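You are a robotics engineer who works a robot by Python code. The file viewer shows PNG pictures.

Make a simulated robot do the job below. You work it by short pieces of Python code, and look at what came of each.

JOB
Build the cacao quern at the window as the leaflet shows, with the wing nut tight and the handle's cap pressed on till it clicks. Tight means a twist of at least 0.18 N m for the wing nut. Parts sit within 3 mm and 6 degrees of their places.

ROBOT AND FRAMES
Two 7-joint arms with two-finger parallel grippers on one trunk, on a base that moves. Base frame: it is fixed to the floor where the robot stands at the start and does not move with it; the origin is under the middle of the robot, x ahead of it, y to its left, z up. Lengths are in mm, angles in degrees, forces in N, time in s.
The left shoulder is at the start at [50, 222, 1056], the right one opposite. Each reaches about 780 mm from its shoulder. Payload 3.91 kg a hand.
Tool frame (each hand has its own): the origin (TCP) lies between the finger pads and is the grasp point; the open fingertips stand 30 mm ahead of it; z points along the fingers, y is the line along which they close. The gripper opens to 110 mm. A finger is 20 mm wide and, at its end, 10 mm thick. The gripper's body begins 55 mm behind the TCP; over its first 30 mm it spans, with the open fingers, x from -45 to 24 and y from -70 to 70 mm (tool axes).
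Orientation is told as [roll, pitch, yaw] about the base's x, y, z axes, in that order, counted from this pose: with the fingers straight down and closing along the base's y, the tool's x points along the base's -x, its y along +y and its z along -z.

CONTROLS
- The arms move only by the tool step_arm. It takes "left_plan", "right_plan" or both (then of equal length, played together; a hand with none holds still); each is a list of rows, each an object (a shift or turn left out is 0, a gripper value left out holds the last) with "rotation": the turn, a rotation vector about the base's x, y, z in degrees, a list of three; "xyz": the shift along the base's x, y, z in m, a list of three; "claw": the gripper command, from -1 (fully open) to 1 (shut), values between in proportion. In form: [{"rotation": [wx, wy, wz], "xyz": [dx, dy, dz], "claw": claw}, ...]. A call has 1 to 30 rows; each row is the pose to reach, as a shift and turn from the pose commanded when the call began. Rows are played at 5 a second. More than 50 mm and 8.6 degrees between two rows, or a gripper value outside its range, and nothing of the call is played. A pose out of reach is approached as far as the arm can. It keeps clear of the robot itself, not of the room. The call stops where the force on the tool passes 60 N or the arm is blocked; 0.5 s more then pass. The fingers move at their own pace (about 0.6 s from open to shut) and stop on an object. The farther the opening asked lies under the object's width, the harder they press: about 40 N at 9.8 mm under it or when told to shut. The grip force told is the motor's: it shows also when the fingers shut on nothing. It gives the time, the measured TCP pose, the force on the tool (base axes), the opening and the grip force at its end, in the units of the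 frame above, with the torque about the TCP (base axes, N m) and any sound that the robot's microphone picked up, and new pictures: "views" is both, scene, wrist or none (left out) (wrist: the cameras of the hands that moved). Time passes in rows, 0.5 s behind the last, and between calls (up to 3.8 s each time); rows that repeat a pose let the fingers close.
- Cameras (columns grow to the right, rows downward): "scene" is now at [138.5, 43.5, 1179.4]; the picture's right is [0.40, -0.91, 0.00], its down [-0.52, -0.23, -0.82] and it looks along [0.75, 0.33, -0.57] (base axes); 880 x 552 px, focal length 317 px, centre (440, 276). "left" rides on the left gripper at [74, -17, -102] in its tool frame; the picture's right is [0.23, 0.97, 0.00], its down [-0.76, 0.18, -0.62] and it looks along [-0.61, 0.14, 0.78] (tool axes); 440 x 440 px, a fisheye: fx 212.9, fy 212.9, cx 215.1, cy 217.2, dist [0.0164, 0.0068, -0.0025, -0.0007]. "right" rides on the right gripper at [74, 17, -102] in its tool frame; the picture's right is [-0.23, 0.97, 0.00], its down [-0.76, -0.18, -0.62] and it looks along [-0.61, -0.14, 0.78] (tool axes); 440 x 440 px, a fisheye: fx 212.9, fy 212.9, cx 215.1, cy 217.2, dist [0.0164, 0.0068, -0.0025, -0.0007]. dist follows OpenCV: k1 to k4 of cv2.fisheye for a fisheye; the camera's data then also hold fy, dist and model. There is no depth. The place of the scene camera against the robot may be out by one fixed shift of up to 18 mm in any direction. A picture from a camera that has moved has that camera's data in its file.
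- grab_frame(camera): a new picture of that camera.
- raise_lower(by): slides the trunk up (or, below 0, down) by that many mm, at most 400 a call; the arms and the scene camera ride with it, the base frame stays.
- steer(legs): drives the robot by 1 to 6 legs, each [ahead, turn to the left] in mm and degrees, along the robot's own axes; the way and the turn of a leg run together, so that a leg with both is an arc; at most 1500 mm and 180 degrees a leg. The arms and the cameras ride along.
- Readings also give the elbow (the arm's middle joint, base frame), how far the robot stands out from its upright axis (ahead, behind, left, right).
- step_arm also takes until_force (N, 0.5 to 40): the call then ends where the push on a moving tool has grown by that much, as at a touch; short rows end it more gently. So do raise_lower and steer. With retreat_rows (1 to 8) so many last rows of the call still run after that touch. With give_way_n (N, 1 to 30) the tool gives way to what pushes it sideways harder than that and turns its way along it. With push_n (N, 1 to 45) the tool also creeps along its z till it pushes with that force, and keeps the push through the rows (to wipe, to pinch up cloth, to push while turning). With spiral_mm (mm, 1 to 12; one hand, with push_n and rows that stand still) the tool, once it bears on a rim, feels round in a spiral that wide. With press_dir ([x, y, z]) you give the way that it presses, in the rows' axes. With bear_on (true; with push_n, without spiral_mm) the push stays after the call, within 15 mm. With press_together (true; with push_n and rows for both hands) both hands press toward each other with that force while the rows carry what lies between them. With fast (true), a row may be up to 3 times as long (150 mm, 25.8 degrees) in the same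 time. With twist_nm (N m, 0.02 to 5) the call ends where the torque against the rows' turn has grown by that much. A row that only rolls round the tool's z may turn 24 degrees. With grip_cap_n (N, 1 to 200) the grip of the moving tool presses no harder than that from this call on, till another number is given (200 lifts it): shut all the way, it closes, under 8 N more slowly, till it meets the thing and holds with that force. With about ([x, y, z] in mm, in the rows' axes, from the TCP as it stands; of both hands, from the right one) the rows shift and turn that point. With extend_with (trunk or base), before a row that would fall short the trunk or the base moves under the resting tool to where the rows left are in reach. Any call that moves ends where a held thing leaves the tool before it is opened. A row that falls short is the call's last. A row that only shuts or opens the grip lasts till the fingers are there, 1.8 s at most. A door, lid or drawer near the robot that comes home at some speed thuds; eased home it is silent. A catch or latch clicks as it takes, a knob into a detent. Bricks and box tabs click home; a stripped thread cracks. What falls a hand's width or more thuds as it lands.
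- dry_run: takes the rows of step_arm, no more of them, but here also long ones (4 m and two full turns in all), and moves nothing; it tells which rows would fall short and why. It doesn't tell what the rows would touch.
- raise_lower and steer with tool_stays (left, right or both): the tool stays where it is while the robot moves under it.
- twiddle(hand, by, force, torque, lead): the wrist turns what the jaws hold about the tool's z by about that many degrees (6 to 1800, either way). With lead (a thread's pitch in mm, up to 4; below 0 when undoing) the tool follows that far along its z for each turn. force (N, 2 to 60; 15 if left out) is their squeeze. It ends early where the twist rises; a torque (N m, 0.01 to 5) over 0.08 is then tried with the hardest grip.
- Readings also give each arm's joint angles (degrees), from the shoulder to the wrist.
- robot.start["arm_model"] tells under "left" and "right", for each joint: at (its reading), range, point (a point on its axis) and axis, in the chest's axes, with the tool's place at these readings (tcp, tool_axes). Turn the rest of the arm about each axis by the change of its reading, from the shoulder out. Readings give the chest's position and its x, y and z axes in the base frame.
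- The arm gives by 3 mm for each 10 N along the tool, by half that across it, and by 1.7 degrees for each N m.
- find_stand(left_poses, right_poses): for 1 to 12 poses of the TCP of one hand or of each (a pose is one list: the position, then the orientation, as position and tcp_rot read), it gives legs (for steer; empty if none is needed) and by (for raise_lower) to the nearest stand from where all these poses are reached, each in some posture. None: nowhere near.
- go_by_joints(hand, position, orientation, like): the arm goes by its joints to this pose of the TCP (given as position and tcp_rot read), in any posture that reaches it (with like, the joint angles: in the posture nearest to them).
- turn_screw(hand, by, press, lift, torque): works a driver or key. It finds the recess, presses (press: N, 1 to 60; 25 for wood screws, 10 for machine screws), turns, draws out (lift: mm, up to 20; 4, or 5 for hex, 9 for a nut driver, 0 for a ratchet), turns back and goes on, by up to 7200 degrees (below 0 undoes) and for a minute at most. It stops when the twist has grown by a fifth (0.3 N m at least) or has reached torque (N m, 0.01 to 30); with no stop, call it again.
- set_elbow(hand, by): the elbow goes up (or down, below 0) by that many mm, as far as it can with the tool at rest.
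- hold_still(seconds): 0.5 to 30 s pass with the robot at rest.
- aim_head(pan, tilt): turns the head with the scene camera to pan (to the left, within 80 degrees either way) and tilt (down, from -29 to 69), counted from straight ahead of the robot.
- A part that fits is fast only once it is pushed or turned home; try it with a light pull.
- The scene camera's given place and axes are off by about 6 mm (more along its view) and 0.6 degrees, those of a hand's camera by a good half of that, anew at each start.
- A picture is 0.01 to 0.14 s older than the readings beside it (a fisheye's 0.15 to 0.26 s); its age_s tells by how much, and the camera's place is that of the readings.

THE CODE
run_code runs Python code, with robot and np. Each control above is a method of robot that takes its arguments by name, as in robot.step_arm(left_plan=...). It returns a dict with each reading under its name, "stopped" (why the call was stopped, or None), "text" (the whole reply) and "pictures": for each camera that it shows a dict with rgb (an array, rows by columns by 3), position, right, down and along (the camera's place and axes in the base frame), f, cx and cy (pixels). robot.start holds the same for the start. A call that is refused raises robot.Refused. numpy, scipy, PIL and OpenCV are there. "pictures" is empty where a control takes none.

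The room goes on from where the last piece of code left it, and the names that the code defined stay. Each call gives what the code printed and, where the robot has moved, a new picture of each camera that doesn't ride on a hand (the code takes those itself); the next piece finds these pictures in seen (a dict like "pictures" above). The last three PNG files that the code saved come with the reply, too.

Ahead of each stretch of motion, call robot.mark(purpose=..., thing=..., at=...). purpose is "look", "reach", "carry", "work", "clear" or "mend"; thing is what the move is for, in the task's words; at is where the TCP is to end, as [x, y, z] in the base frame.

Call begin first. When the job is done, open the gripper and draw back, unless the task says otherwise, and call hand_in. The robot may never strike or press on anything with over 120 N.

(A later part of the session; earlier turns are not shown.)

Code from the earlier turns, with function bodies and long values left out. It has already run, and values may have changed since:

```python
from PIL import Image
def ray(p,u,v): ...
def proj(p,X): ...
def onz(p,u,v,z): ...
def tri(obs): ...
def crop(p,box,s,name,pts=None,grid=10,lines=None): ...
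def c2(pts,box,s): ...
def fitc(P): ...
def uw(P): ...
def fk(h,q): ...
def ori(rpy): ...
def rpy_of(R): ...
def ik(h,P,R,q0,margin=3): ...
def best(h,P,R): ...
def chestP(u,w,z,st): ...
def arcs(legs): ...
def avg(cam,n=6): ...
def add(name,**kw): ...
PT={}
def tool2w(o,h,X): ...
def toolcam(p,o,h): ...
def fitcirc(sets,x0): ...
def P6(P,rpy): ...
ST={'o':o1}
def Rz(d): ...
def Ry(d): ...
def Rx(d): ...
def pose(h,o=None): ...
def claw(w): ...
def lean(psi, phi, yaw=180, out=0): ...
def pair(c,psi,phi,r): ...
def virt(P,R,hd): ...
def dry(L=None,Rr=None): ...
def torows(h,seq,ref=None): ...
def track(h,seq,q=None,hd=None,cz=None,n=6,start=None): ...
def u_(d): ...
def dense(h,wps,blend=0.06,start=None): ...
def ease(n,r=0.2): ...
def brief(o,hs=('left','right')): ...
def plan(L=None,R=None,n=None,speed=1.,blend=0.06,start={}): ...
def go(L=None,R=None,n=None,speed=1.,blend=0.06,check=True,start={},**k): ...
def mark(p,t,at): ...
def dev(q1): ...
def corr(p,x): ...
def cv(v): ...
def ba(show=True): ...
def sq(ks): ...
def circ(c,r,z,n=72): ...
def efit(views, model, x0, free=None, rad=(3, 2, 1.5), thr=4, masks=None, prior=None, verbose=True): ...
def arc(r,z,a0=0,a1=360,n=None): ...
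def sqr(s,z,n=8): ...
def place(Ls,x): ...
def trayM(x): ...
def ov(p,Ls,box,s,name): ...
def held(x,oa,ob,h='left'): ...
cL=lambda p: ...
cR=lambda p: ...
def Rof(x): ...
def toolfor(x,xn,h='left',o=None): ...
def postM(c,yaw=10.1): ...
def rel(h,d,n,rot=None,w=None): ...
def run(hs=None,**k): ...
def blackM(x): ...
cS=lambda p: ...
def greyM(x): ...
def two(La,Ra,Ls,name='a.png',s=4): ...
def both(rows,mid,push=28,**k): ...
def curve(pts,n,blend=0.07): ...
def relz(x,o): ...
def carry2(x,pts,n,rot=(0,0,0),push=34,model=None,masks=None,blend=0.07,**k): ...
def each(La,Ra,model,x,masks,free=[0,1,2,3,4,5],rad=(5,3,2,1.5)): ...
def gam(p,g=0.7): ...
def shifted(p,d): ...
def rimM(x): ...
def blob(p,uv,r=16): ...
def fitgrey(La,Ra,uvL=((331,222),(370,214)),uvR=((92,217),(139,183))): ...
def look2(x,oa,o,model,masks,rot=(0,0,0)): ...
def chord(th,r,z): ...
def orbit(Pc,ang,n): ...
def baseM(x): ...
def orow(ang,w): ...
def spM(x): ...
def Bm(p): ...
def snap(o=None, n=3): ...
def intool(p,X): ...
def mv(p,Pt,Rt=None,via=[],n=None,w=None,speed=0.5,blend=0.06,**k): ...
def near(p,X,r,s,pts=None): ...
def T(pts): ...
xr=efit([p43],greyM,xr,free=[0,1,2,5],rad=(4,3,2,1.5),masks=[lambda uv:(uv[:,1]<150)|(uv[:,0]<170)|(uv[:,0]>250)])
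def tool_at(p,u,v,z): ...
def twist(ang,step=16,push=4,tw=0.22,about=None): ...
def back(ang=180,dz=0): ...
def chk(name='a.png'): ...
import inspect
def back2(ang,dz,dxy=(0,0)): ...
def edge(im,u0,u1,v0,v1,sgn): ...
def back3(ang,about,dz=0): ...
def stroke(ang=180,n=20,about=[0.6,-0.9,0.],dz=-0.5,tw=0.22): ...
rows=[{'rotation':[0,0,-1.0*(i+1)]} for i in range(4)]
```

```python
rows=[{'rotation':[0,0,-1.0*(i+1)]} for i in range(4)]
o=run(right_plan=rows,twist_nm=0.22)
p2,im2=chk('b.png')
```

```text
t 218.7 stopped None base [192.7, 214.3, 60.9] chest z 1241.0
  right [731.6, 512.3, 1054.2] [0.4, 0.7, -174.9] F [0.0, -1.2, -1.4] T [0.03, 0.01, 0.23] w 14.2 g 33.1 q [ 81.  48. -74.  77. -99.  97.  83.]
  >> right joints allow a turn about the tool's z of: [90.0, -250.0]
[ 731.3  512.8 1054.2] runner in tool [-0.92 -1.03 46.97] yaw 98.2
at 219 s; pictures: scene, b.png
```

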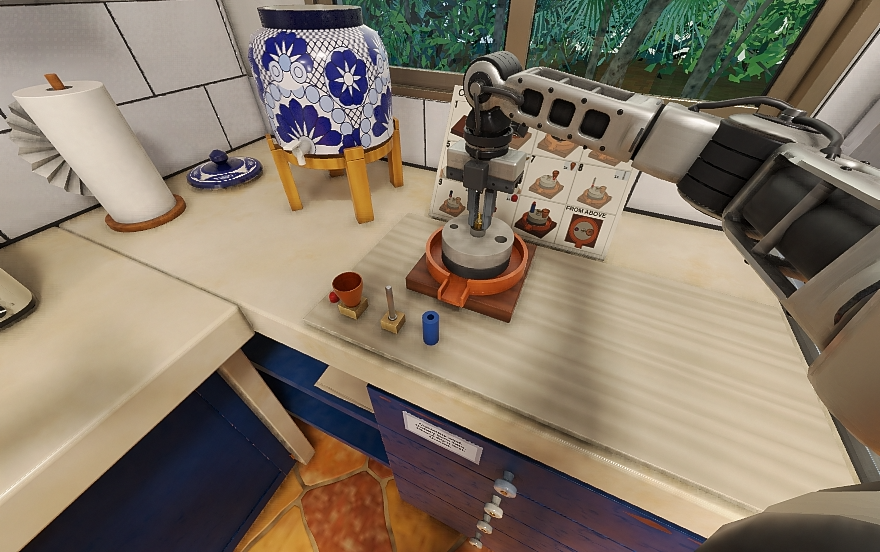

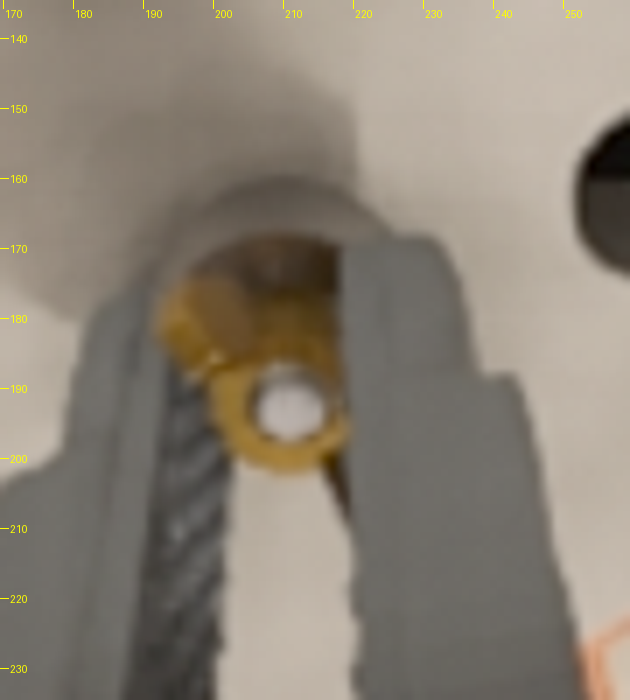

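```python
rows=[{'rotation':[0,0,-2.0*(i+1)]} for i in range(4)]
o=run(right_plan=rows,twist_nm=0.16)
p2,im2=chk('b.png')
s=avg('scene',6);s['hd']=60.9;s=cS(s)
im,box=near(s,[730,512,1000],75,6);im.save('a.png')
print(PT)
```

```text
t 219.8 stopped None base [192.8, 214.2, 60.9] chest z 1241.1
  right [731.6, 512.0, 1054.2] [0.5, 0.8, 176.8] F [1.0, -2.1, -1.2] T [-0.02, 0.0, 0.3] w 14.2 g 32.1 q [ 81.  48. -74.  76. -99.  98.  91.]
  >> right joints allow a turn about the tool's z of: [80.0, -260.0]
[ 730.8  512.3 1053.4] runner in tool [-0.97 -1.04 46.88] yaw 97.5
{'bBLt': array([808.18673411, 625.30205489, 940.72775977]), 'bBRt': array([842.76809201, 431.54619977, 940.74121711]), 'bFLb': array([614.3149142 , 590.04170145, 914.43692706]), 'bFLt': array([614.94725394, 590.71575386, 940.73777481]), 'bFRb': array([648.92771841, 396.61975017, 915.1325365 ]), 'bFRt': array([649.1078786 , 396.43560646, 940.75773542]), 'blue': array([549.4569732 , 487.46999255, 966.17640532]), 'drTR': array([564.09494695,  24.0353961 , 806.35218707]), 'gBig': array([784.74752417, 129.19530272, 940.39299503]), 'gC': array([793.58367415,  87.38847185, 940.65889094]), 'gSm': array([803.08544032,  41.60272502, 941.03461287]), 'hop': array([523.63040519, 635.20378881, 978.95257929]), 'kBL': array([664.37642404,  63.70780738, 936.75838831]), 'kBR': array([670.19554397,  32.19185654, 936.83150836]), 'kFL': array([632.27983471,  59.03784253, 936.73400555]), 'kFR': array([638.798391  ,  27.34946806, 936.78070844]), 'knob': array([486.06913979, 293.25232752, 720.71922765]), 'leafTL': array([1006.27009685,  745.72608152, 1162.11188611]), 'leafTR': array([1082.05888685,  333.10960613, 1161.59791213]), 'nut': array([909.60972287, 193.4859025 , 920.72381594]), 'pincollar': array([537.1636728 , 555.76177986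, 932.01086839]), 'pintop': array([537.46585235, 556.08546034, 999.54397937]), 'post': array([ 730.24017985,  511.79592186, 1029.59106775]), 'red': array([517.98407504, 681.03383102, 919.01794642]), 'spacer': array([842.82233757, 394.35161665, 924.39360614]), 'tBL': array([685.57502413, 301.38286924, 917.51019178]), 'tBR': array([694.44867712, 270.27493655, 917.55592033]), 'tFL': array([656.30162893, 293.32110204, 917.47425528]), 'tFR': array([664.51037105, 262.75389213, 917.49866185]), 'blkFLb': array([711.41786263, 523.15191773, 942.64329038]), 'blkFLt': array([711.1413294 , 522.00329323, 969.58280782]), 'blkFRb': array([715.92321991, 493.52430499, 943.50395702]), 'blkFRt': array([716.595428  , 494.02178754, 968.97292454]), 'uBL': array([730.49277971, 297.25619704, 917.5099766 ]), 'uBR': array([737.58165262, 266.2250192 , 917.50558984]), 'uFL': array([699.54701774, 289.36252149, 917.50110415]), 'uFR': array([707.25561008, 259.00284838, 917.50030652])}
at 220 s; pictures: scene, b.png, a.png
```

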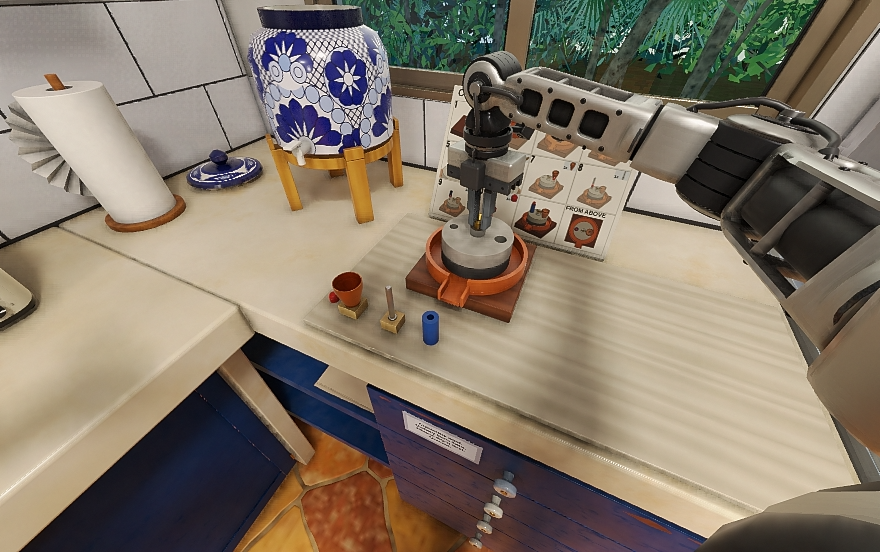

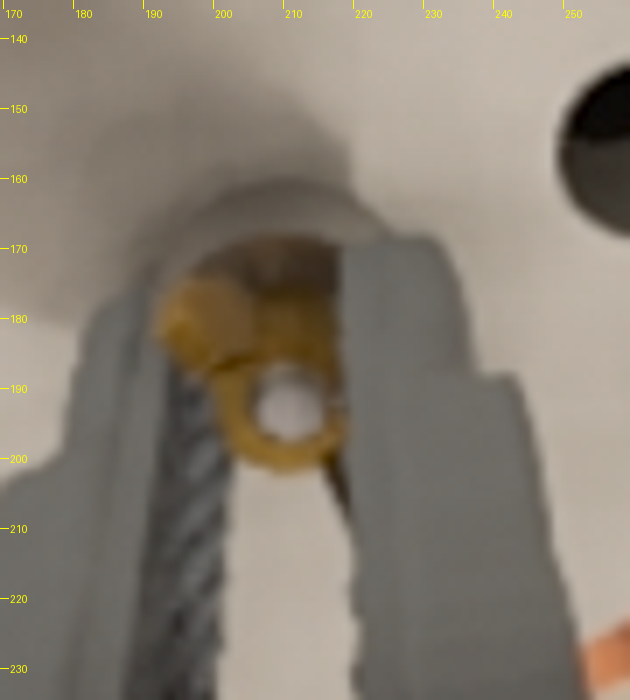

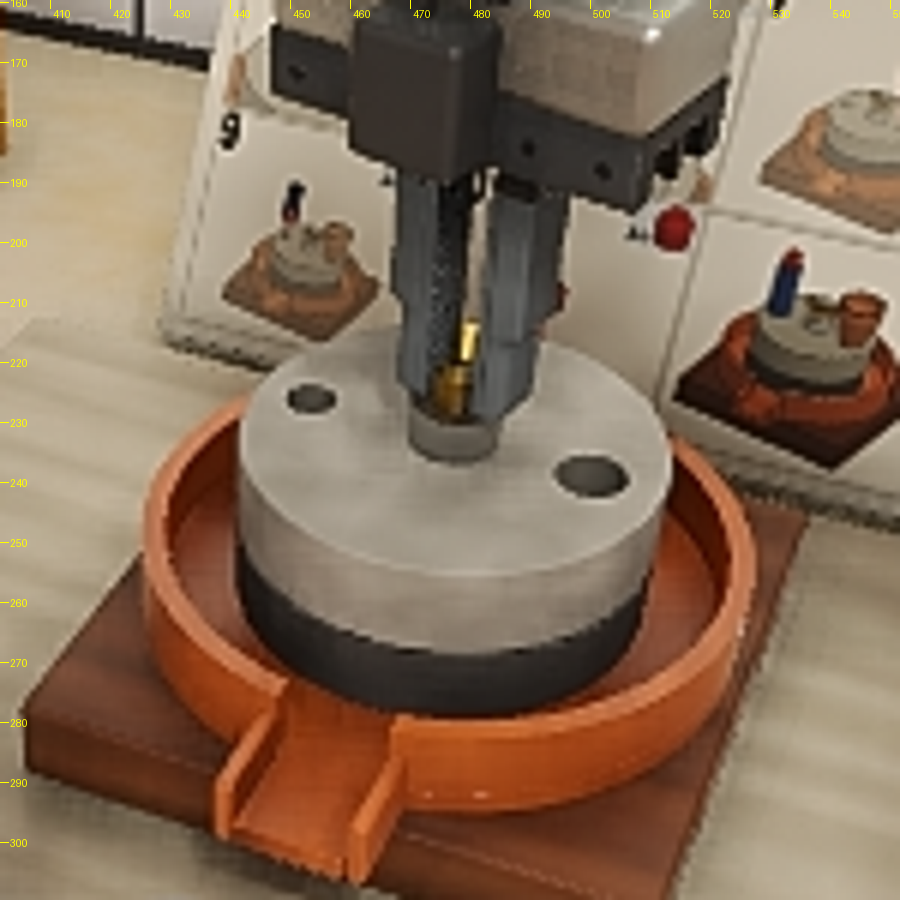

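```python
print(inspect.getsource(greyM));print(xr);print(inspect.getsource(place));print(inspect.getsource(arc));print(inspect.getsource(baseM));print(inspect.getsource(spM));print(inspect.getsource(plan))
s=avg('scene',10);s['hd']=60.9;s=cS(s);sN=s
x=efit([s],greyM,xr,free=[0,1,5],rad=(2,1.5,1))
crop(s,(315,255,455,355),8,'a.png')
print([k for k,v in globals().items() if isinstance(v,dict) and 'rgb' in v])
```

```text
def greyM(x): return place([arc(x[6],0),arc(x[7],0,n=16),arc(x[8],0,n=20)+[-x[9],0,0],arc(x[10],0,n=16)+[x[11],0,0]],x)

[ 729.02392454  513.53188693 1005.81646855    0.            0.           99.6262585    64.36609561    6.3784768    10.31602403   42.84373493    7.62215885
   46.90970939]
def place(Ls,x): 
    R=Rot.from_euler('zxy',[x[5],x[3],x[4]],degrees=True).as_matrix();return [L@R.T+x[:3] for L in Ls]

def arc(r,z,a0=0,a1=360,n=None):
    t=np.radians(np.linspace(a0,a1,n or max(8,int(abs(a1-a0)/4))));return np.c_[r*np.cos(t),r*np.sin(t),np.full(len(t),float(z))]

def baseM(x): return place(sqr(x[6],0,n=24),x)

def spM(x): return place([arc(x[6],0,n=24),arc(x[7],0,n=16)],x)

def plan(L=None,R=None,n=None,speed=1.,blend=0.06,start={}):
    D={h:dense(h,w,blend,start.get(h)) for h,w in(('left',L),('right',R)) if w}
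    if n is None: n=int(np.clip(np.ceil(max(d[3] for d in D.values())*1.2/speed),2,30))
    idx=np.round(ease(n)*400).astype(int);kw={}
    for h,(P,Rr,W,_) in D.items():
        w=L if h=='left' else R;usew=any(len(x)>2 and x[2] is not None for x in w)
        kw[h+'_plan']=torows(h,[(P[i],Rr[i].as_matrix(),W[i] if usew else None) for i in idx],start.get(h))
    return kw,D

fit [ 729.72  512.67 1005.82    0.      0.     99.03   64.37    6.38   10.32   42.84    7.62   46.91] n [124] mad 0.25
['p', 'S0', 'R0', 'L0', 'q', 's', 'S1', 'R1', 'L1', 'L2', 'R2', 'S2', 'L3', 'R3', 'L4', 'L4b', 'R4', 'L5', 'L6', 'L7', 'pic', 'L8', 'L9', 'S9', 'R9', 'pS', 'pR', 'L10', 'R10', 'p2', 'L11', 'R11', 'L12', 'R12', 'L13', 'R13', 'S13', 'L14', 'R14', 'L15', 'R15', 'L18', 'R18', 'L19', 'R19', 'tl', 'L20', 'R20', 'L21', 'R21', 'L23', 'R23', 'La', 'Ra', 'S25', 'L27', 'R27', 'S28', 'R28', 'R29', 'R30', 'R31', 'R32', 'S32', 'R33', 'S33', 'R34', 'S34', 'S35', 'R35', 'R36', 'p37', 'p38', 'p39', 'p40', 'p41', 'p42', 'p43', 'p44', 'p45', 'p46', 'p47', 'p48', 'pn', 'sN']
at 220 s; pictures: a.png
```

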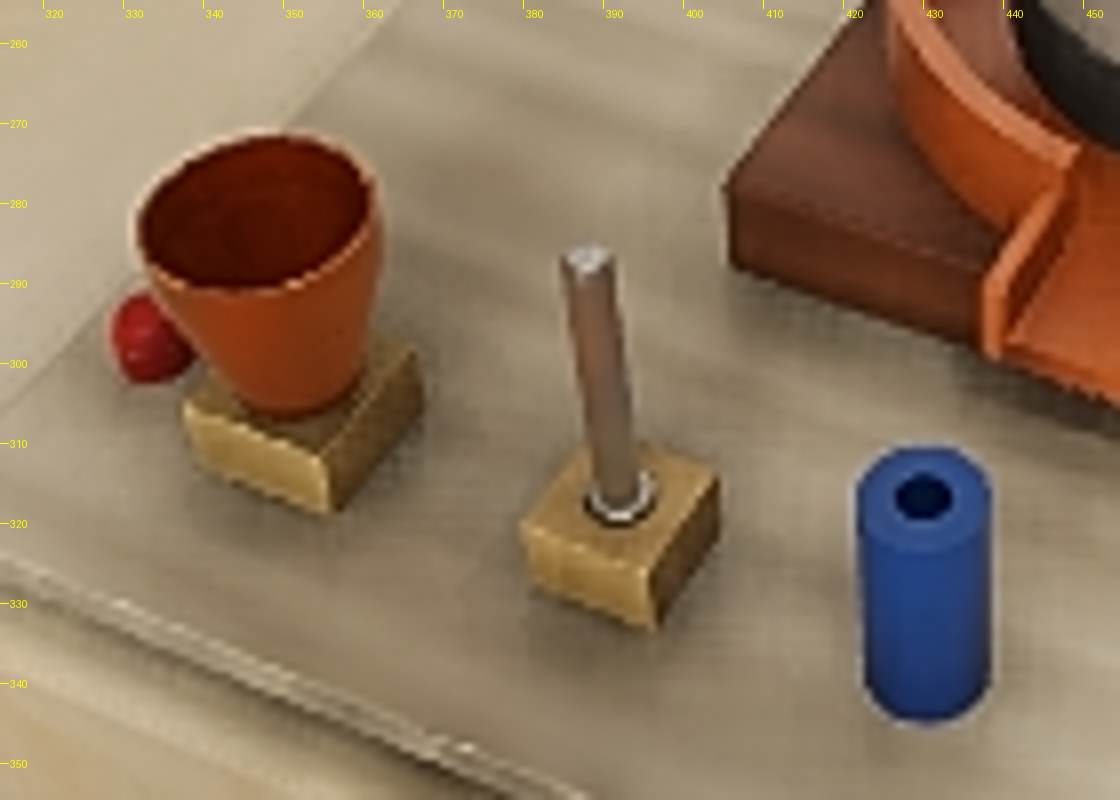

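```python
Lp=cL(avg('left',6))
print(proj(Lp,[[524,636,979],[538,556,999],[550,488,965],[730,512,1020]]))
def hopM(x): return place([arc(x[6],0,n=40)],x)
xh=efit([sN],hopM,[523.6,635.2,979,0,0,0,25],free=[0,1,6],rad=(2,1.5,1))
im1=ov(sN,hopM(xh),(320,260,380,325),10,None)
ims=[im1]
for nm in ['p44','p45','p48','p37','p40']:
    q=globals()[nm];print(nm,q['P'].round(),proj(q,[[524,636,979],[538,556,999]]).round())
Image.fromarray(gam(Lp)['rgb']).resize((880,880),Image.BICUBIC).save('b.png');im1.save('a.png')
```

```text
[[412.05959122 158.33721244]
 [424.35729004 200.30407875]
 [412.8371504  225.16073732]
 [465.86364685 199.74414242]]
fit [524.65 637.57 979.     0.     0.     0.    22.6 ] n [40] mad 0.23
p44 [ 730.  515. 1066.] [[414. 137.]
 [402.  84.]]
p45 [ 730.  513. 1060.] [[418. 140.]
 [407.  87.]]
p48 [ 731.  512. 1055.] [[336. 265.]
 [365. 234.]]
p37 [843. 394. 947.] [[529. 182.]
 [544. 151.]]
p40 [ 729.  513. 1070.] [[415.  98.]
 [388.  45.]]
at 220 s; pictures: b.png, a.png
```

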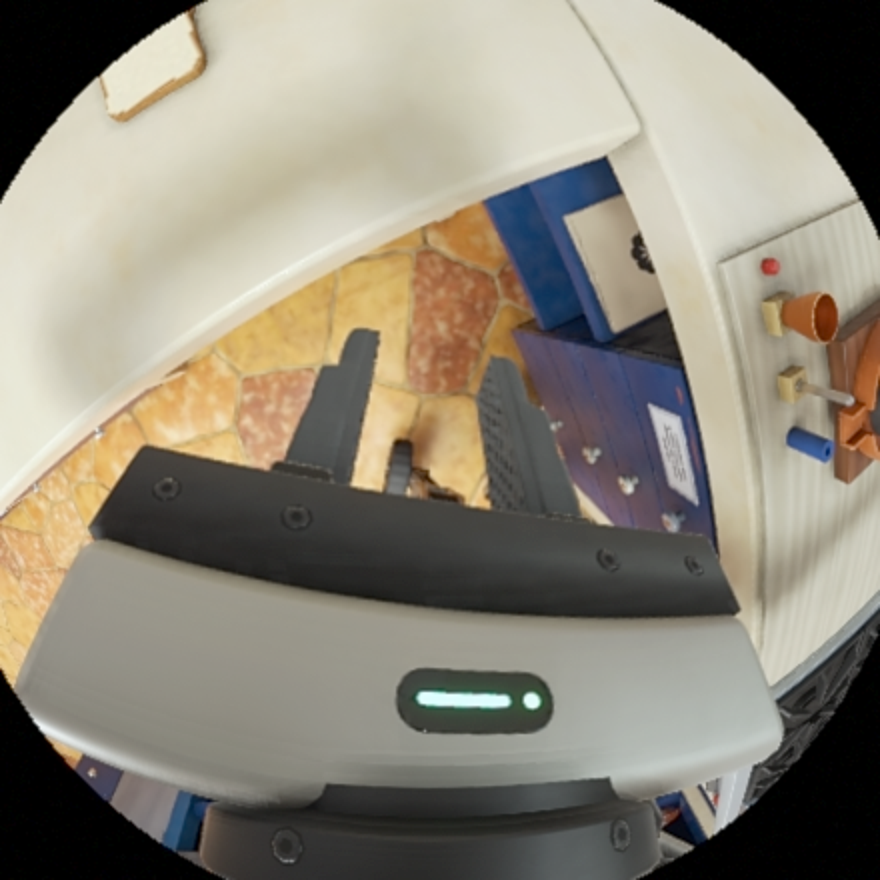

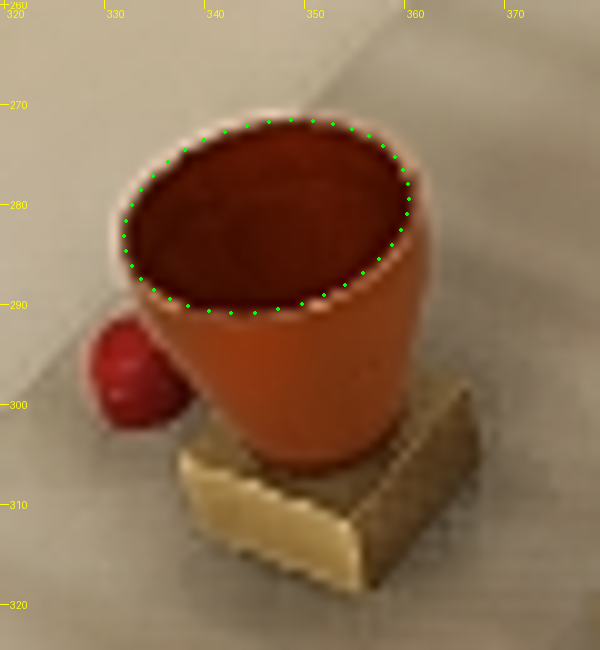

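```python
mark('clear','wing nut',[731.5,512,1082])
o=run(right_plan=[{'claw':claw(44)},{'xyz':[0,0,0.012]},{'xyz':[0,0,0.028]}]);ST['w_right']=44
mark('reach','hopper',[524.3,636.5,1028])
Rh=ori([0,0,-81])
o=go(R=[(np.array([690,540,1092.]),ori([0,0,-160]),50),(np.array([560,618,1065.]),ori([0,0,-95]),70),(np.array([524.3,636.5,1028.]),Rh,72)],speed=0.8)
p50=snap(n=4)
Image.fromarray(gam(p50)['rgb']).resize((880,880),Image.BICUBIC).save('b.png')
xh=efit([p50],hopM,[524.3,636.5,979,0,0,0,22.6],free=[0,1,6],rad=(5,3,2,1.5))
print(intool(p50,xh))
im,box=near(p50,xh[:3]-[0,0,15],55,8,pts=proj(p50,hopM(xh)[0]));im.save('a.png')
```

```text
t 221.0 stopped None base [192.7, 214.3, 60.9] chest z 1241.1
  right [729.8, 510.5, 1083.8] [0.5, 0.8, 176.3] F [0.6, 0.4, 0.6] T [0.01, 0.04, -0.04] w 44.0 g 0.0 q [ 84.  48. -73.  76. -98. 101.  91.]
  >> right joints allow a turn about the tool's z of: [80.0, -260.0]
t 225.6 stopped None base [192.8, 214.3, 60.9] chest z 1241.1
  right [526.7, 639.7, 1026.2] [-0.1, -0.3, -81.1] F [0.2, 0.4, 0.8] T [0.02, 0.0, 0.03] w 72.1 g 0.0 q [  82.   17.  -80.   68. -100.   94.   12.]
  >> right joints allow a turn about the tool's z of: [160.0, -180.0]
fit [523.78 636.25 979.     0.     0.     0.    22.42] n [32] mad 0.18
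[-2.51 -3.61 46.94]
at 226 s; pictures: scene, b.png, a.png
```

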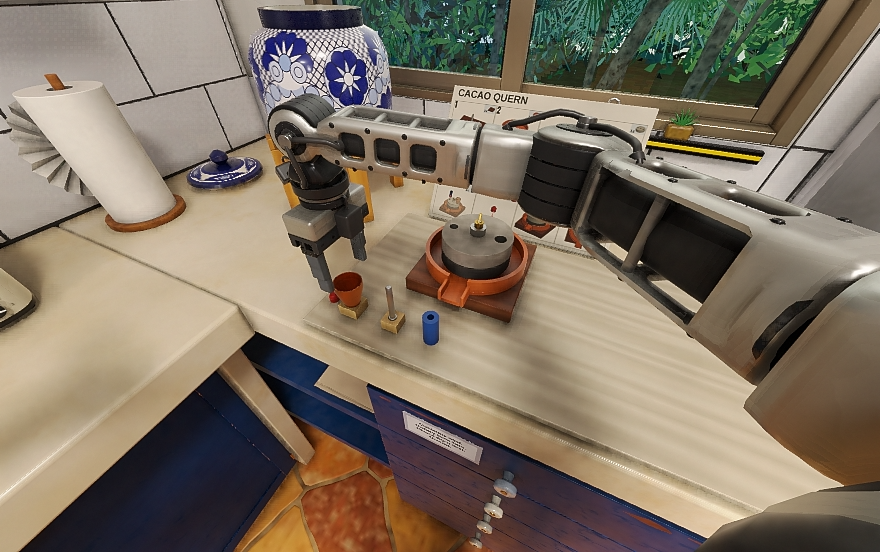

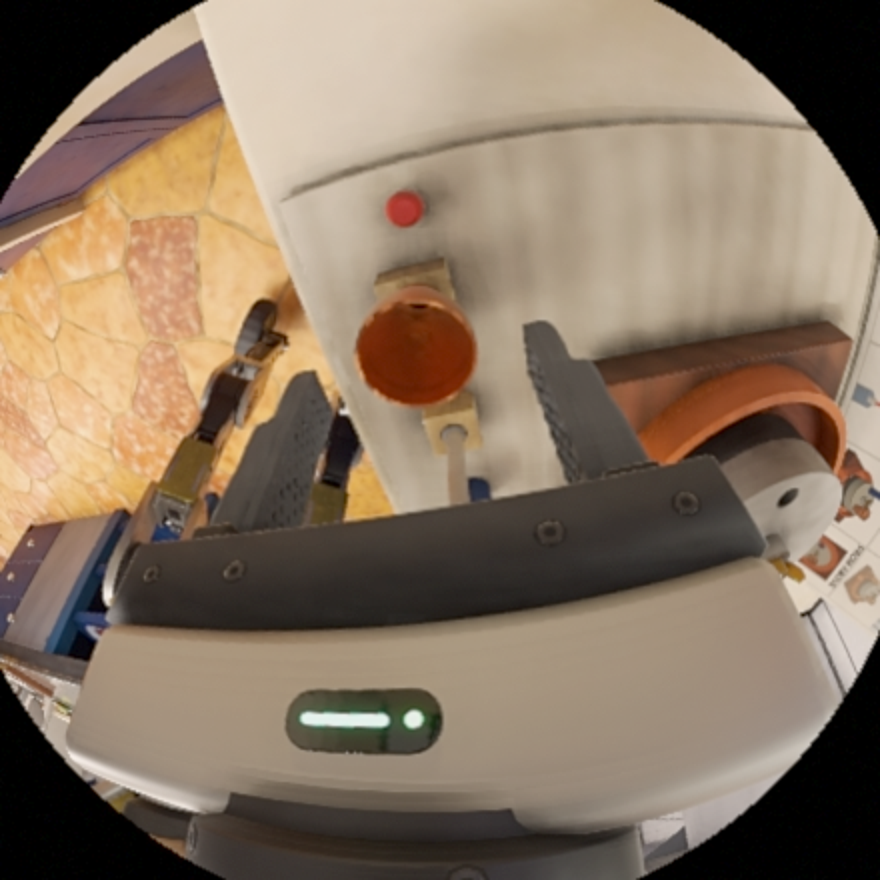

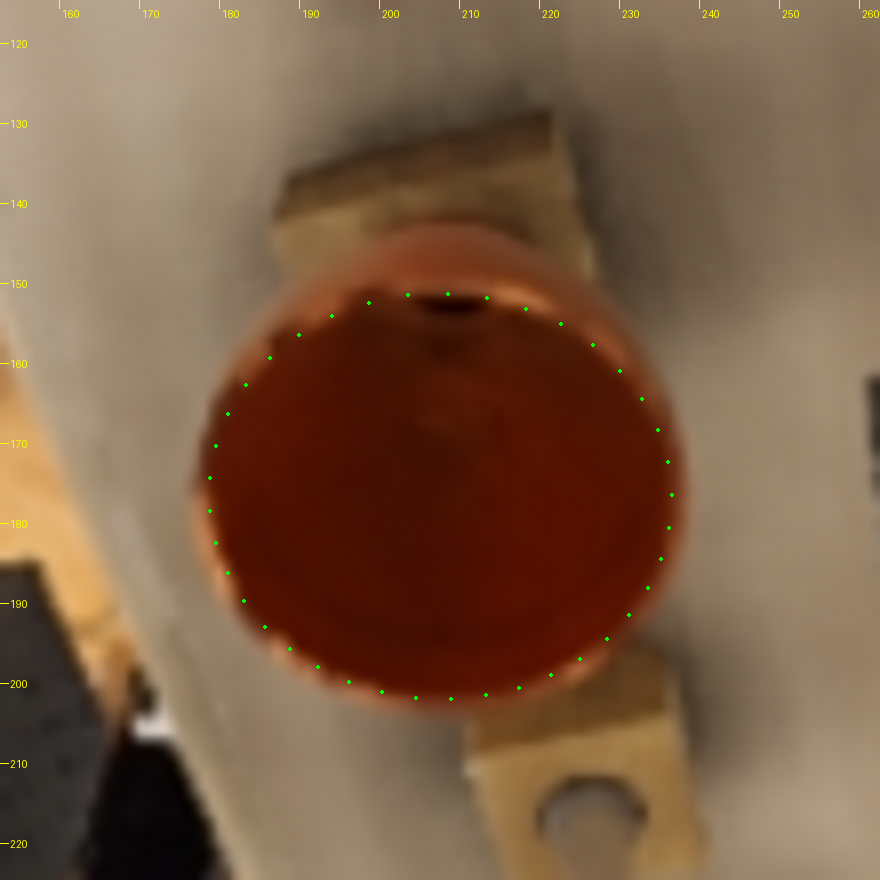

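```python
p50=snap(n=10);s50=avg('scene',8);s50['hd']=60.9;s50=cS(s50)
xh=efit([p50,s50,sN],hopM,xh,free=[0,1,2,6],rad=(2,1.5,1));print(intool(p50,xh))
im1,b1=near(p50,PT['red'],18,12);im2,b2=near(p50,[537,556,960],30,8)
W=Image.new('RGB',(912,480));W.paste(im1,(0,0));W.paste(im2,(432,0));W.save('a.png')
im,box=near(s50,[524,636,965],32,12);im.save('b.png')
print(tool_at(p50,208.5,142.3,94),tool_at(p50,208.5,142.3,92),tool_at(p50,208.5,142.3,96))
```

```text
fit [524.   636.66 979.98   0.     0.     0.    22.38] n [26, 33, 40] mad 0.22
[-2.15 -3.33 45.96]
[10.54048839 -0.67479386 94.        ] [11.1850088  -0.47009928 92.        ] [ 9.89596798 -0.87948844 96.        ]
at 226 s; pictures: a.png, b.png
```

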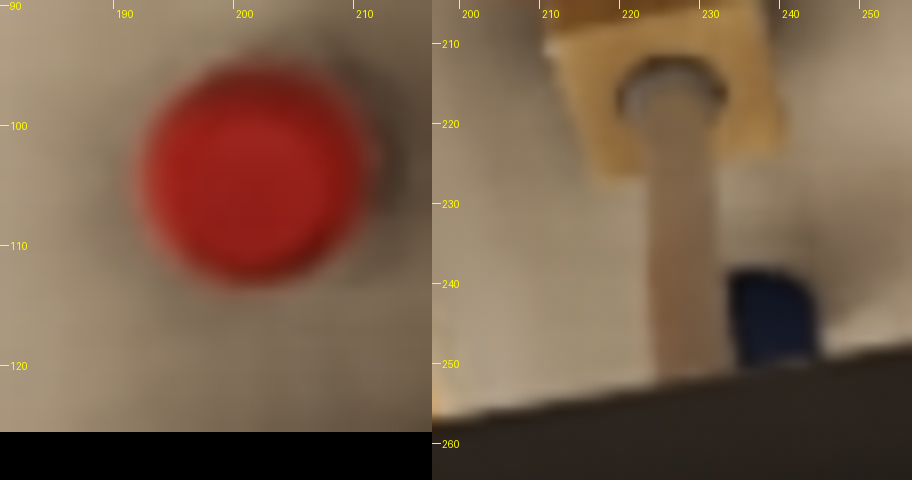

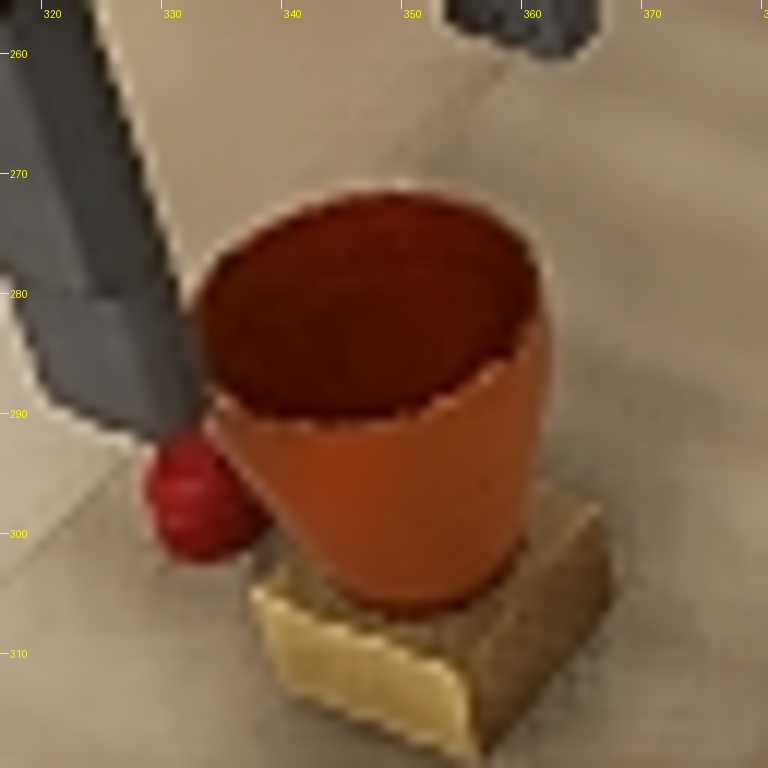

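```python
mark('reach','hopper',[524,636.6,988])
o=mv(p50,[xh[0],xh[1],988],Rh,n=6,w=62)
p51=snap(n=4)
x1=efit([p51],hopM,xh,free=[0,1,2],rad=(5,3,2,1.5));print(intool(p51,x1))
im,box=near(p51,xh[:3]-[0,0,15],65,7,pts=proj(p51,hopM(x1)[0]));im.save('a.png')
```

```text
t 227.1 stopped None base [192.7, 214.3, 60.9] chest z 1241.1
  right [522.8, 635.9, 987.2] [0.2, 0.3, -80.7] F [-0.3, -1.2, 1.2] T [0.0, 0.01, 0.02] w 62.1 g 0.0 q [  78.   17.  -82.   70. -102.   90.   13.]
  >> right joints allow a turn about the tool's z of: [160.0, -180.0]
fit [523.91 640.73 982.28   0.     0.     0.    22.38] n [36] mad 0.44
[4.75 2.34 5.63]
at 227 s; pictures: scene, a.png
```

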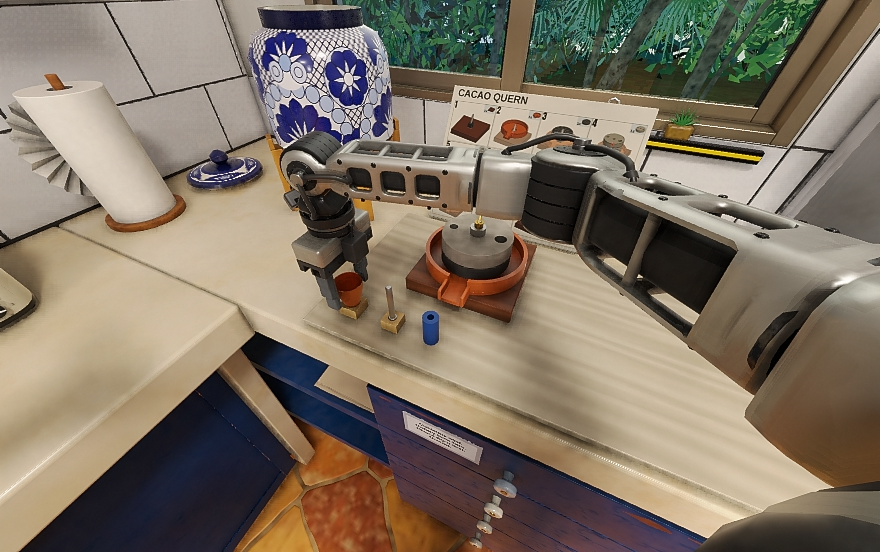

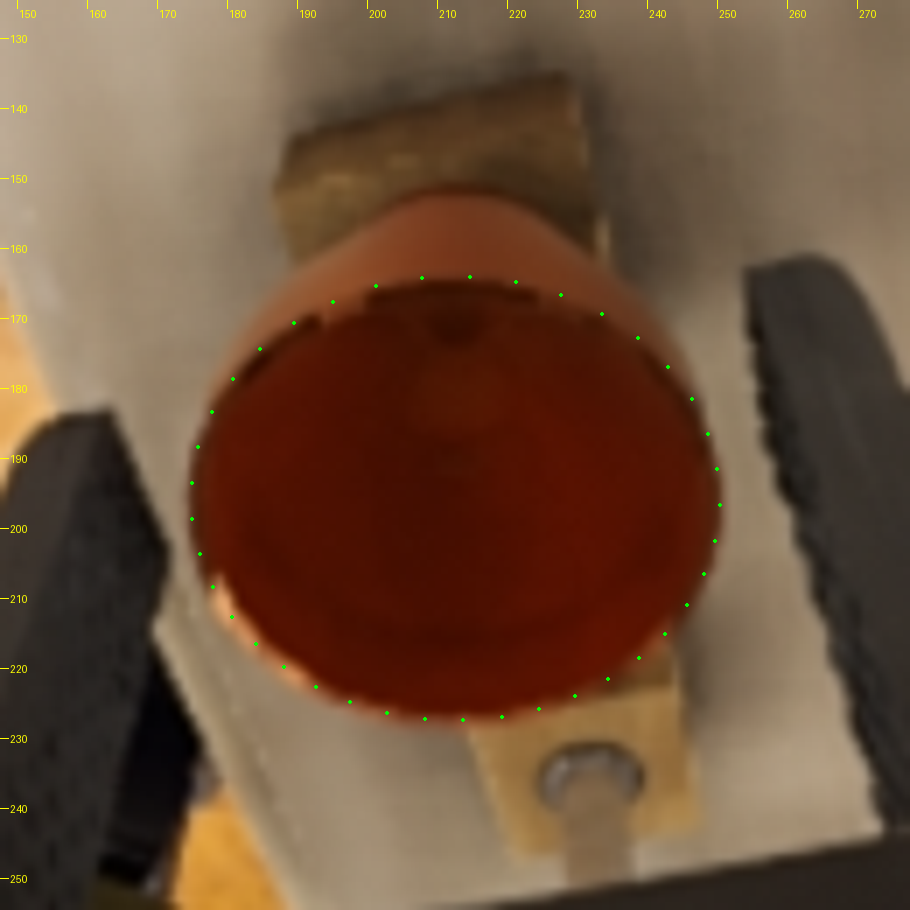

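```python
p51=snap(n=8)
for z in (978,979,980):
    x1=efit([p51],hopM,[524,637.5,z,0,0,0,23.7],free=[0,1,6],rad=(2,1.5,1));print(intool(p51,x1))
print(p51['P'])
# block corners seen in both hand pictures
print(tri([(p50,186.6,142),(p51,186.6,151.5)]),tri([(p50,211.5,209.3),(p51,214.5,228)]))
print(onz(p50,186.6,142,931),onz(p51,186.6,151.5,931),onz(p50,226.5,217,931),onz(p51,232,235.8,931))
```

```text
fit [523.57 637.6  978.     0.     0.     0.    23.49] n [26] mad 0.15
[1.68 1.48 9.89]
fit [523.63 638.05 979.     0.     0.     0.    23.4 ] n [25] mad 0.08
[2.13 1.62 8.89]
fit [523.68 638.71 980.     0.     0.     0.    23.18] n [25] mad 0.07
[2.77 1.78 7.89]
[522.35543194 635.63958673 987.87359863]
(array([498.8, 639.9, 896.6]), [array([ 0.1, -0. ]), array([-0.2,  0. ])]) (array([519.4, 553.7, 909.1]), [array([-0.,  0.]), array([ 0., -0.])])
[504.05998389 651.26122165 931.        ] [504.4077891  652.56964886 931.        ] [537.5706017  557.51130929 931.        ] [537.55785643 561.07219261 931.        ]
at 227 s; pictures: none, as the robot has not moved
```

```python
d=p51['R']@np.array([2.0,1.4,0])/1000;d=[float(d[0]),float(d[1]),0.]
o=run(right_plan=[{'xyz':d,'claw':claw(55)},{'xyz':d,'claw':claw(41)},{'xyz':d,'claw':claw(41)}]);ST['w_right']=41
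p52=snap(n=6)
x1=efit([p52],hopM,[524,637.5,979,0,0,0,23.4],free=[0,1,6],rad=(3,2,1.5,1));print(intool(p52,x1))
im,box=near(p52,xh[:3]-[0,0,15],65,7,pts=proj(p52,hopM(x1)[0]));im.save('a.png')
```

```text
t 228.0 stopped None base [192.7, 214.3, 60.9] chest z 1241.1
  right [523.2, 638.0, 987.9] [0.1, 0.3, -80.8] F [0.7, 0.2, -0.8] T [0.01, -0.02, 0.0] w 47.2 g 24.7 q [  78.   17.  -82.   69. -102.   90.   13.]
  >> right joints allow a turn about the tool's z of: [160.0, -180.0]
fit [522.73 637.64 979.     0.     0.     0.    23.87] n [24] mad 0.12
[-0.1  -0.71  9.65]
at 228 s; pictures: scene, a.png
```

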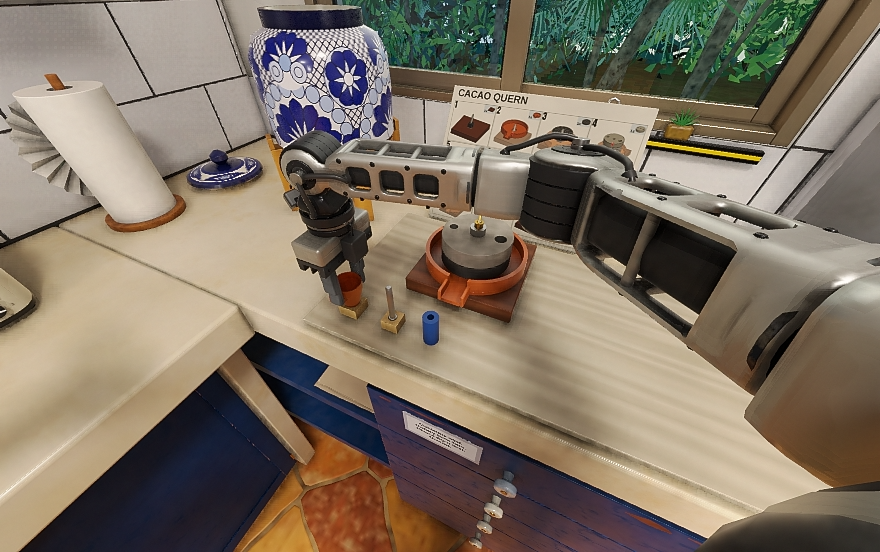

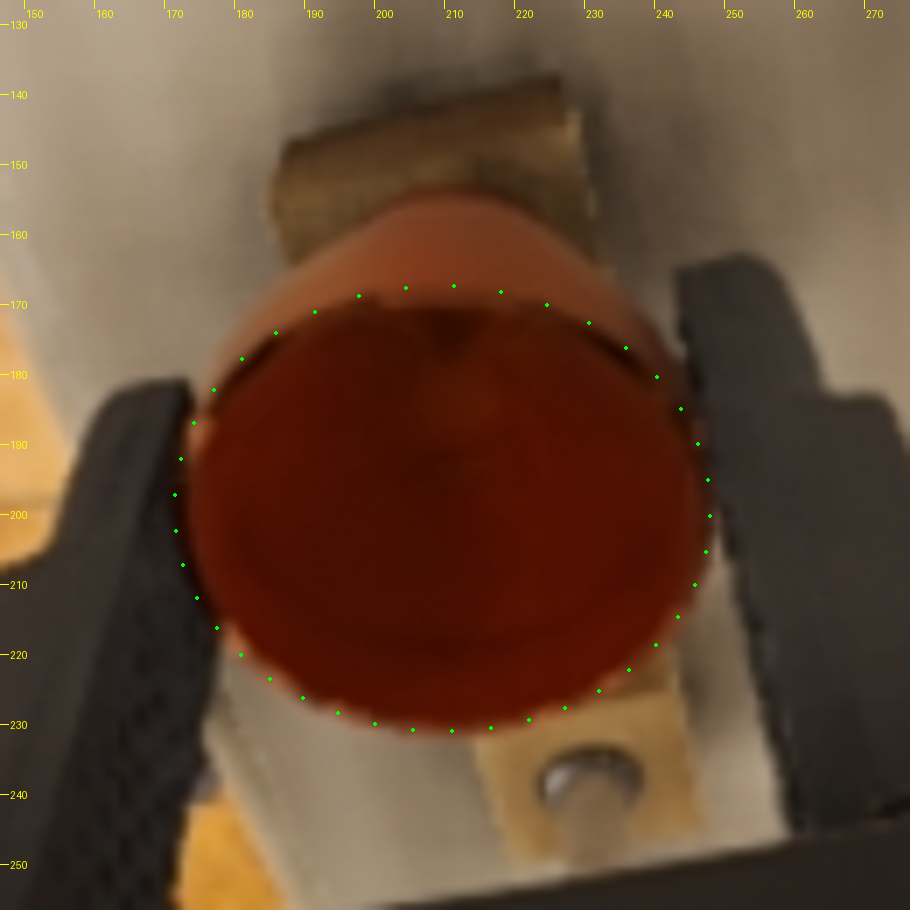

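```python
mark('carry','hopper',[523.2,638,1030])
o=run(right_plan=[{'xyz':[0,0,z/1000]} for z in (3,9,18,29,42)])
p53=snap(n=6);s53=avg('scene',8);s53['hd']=60.9;s53=cS(s53)
im,box=near(s53,[524,636,975],42,10);im.save('b.png')
crop(gam(p53),(160,125,265,245),8,'a.png')
```

```text
t 229.5 stopped None base [192.7, 214.3, 60.9] chest z 1241.1
  right [522.8, 637.6, 1030.4] [0.1, 0.3, -80.8] F [-0.2, -0.5, -0.2] T [-0.01, 0.03, -0.01] w 47.2 g 24.5 q [  82.   17.  -80.   70. -100.   94.   13.]
  >> right joints allow a turn about the tool's z of: [160.0, -180.0]
at 229 s; pictures: scene, b.png, a.png
```

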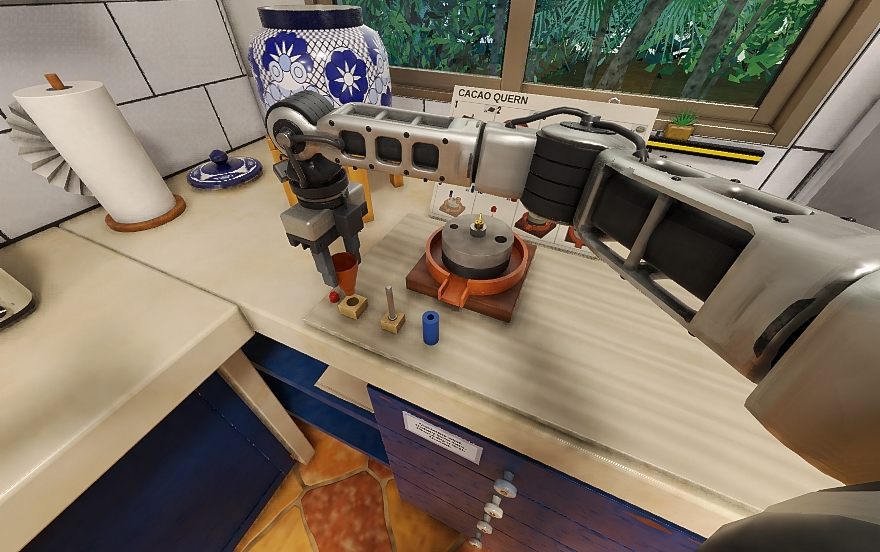

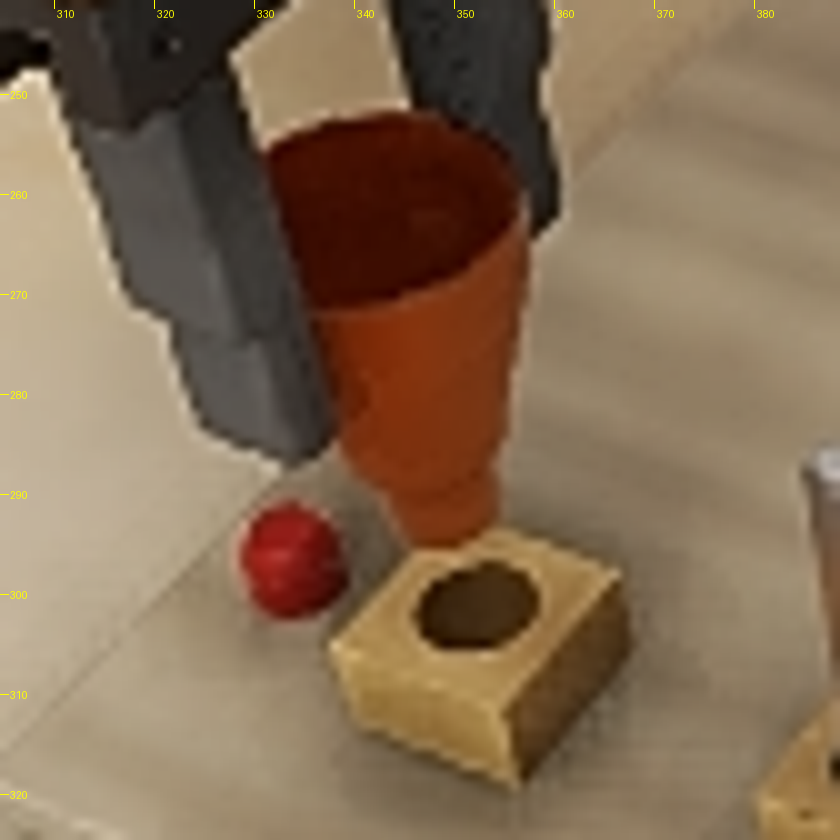

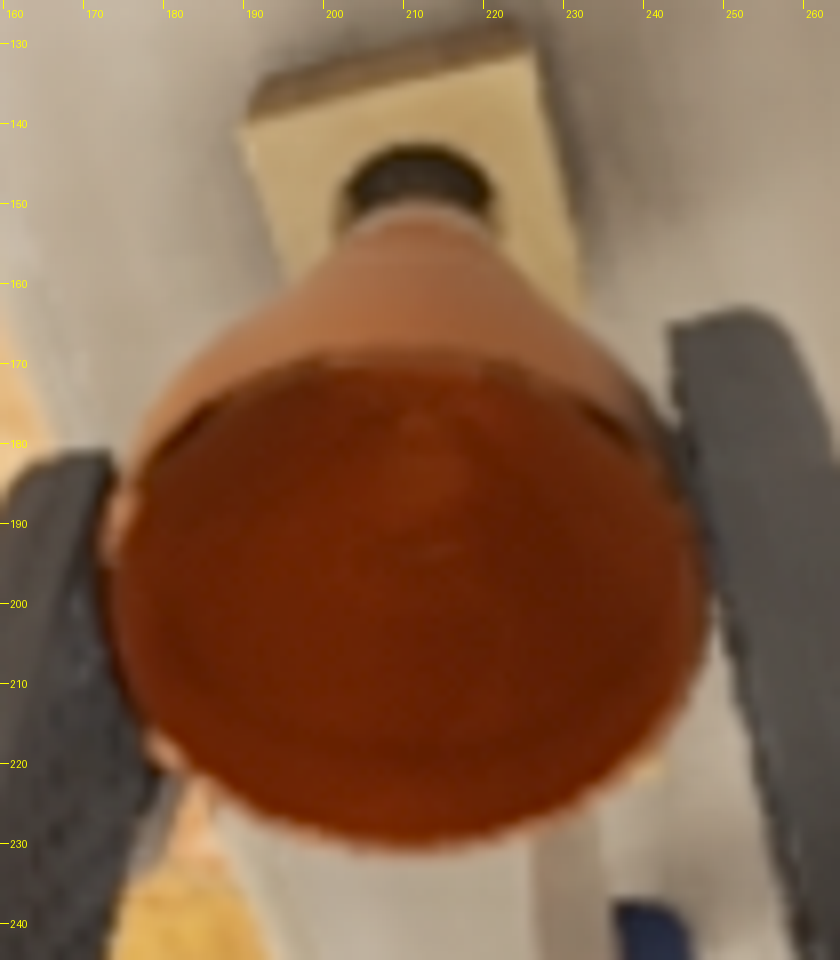

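```python
print('block hole in tool',tool_at(p53,211.5,150.7,p53['P'][2]-931), 'spigot near edge',[tool_at(p53,211.3,151.6,z).round(1) for z in (70,73,76)])
print(tri([(p53,211.3,151.6),(s53,347.5,295.3)]), onz(s53,348.8,291,958))
xr[:2]=[729.7,512.7];xr[5]=99.1
Hb=xr[:3]-42.84*np.array([np.cos(np.radians(99.1)),np.sin(np.radians(99.1)),0]);print(Hb)
mark('carry','hopper',[Hb[0],Hb[1],1089])
o=mv(p53,[Hb[0]+0.6,Hb[1],1089],Rh,via=[(np.array([545,615,1095.]),Rh,None),(np.array([660,490,1112.]),Rh,None),(np.array([722,470,1106.]),Rh,None)],speed=0.7)
p54=snap(n=6)
mk=[lambda uv:~((uv[:,0]>140)&(uv[:,0]<285)&(uv[:,1]>152))]
x=efit([p54],greyM,xr,free=[0,1,2,5],rad=(4,3,2,1.5),masks=mk)
ov(gam(p54),greyM(x),(120,30,300,245),5,'a.png')
def holes(x): 
    u=np.array([np.cos(np.radians(x[5])),np.sin(np.radians(x[5])),0]);return x[:3]-x[9]*u,x[:3]+x[11]*u
print(p54['P'],intool(p54,holes(x)[0]))
```

```text
block hole in tool [-0.40475544 -0.47315186 99.38072576] spigot near edge [array([ 9.7,  2.1, 70. ]), array([ 8.6,  1.8, 73. ]), array([ 7.4,  1.5, 76. ])]
(array([522.7, 641.9, 944.5]), [array([-0.7, -0.3]), array([ 0.4, -0.2])]) [522.70299752 635.95810024 958.        ]
[ 736.4754916   470.39919252 1005.81646855]
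t 232.4 stopped None base [192.7, 214.3, 60.9] chest z 1241.1
  right [737.9, 471.1, 1089.1] [-0.1, -0.1, -81.3] F [-0.5, -0.1, 0.0] T [0.0, 0.01, -0.01] w 47.2 g 24.4 q [ 84.  56. -74.  85. -94. 101. -11.]
  >> right joints allow a turn about the tool's z of: [180.0, -160.0]
fit [ 733.52  512.94 1005.02    0.      0.     99.11   64.37    6.38   10.32   42.84    7.62   46.91] n [94] mad 0.17
[ 737.46432622  470.63590562 1088.94797811] [-0.27  2.96 83.92]
at 232 s; pictures: scene, a.png
```

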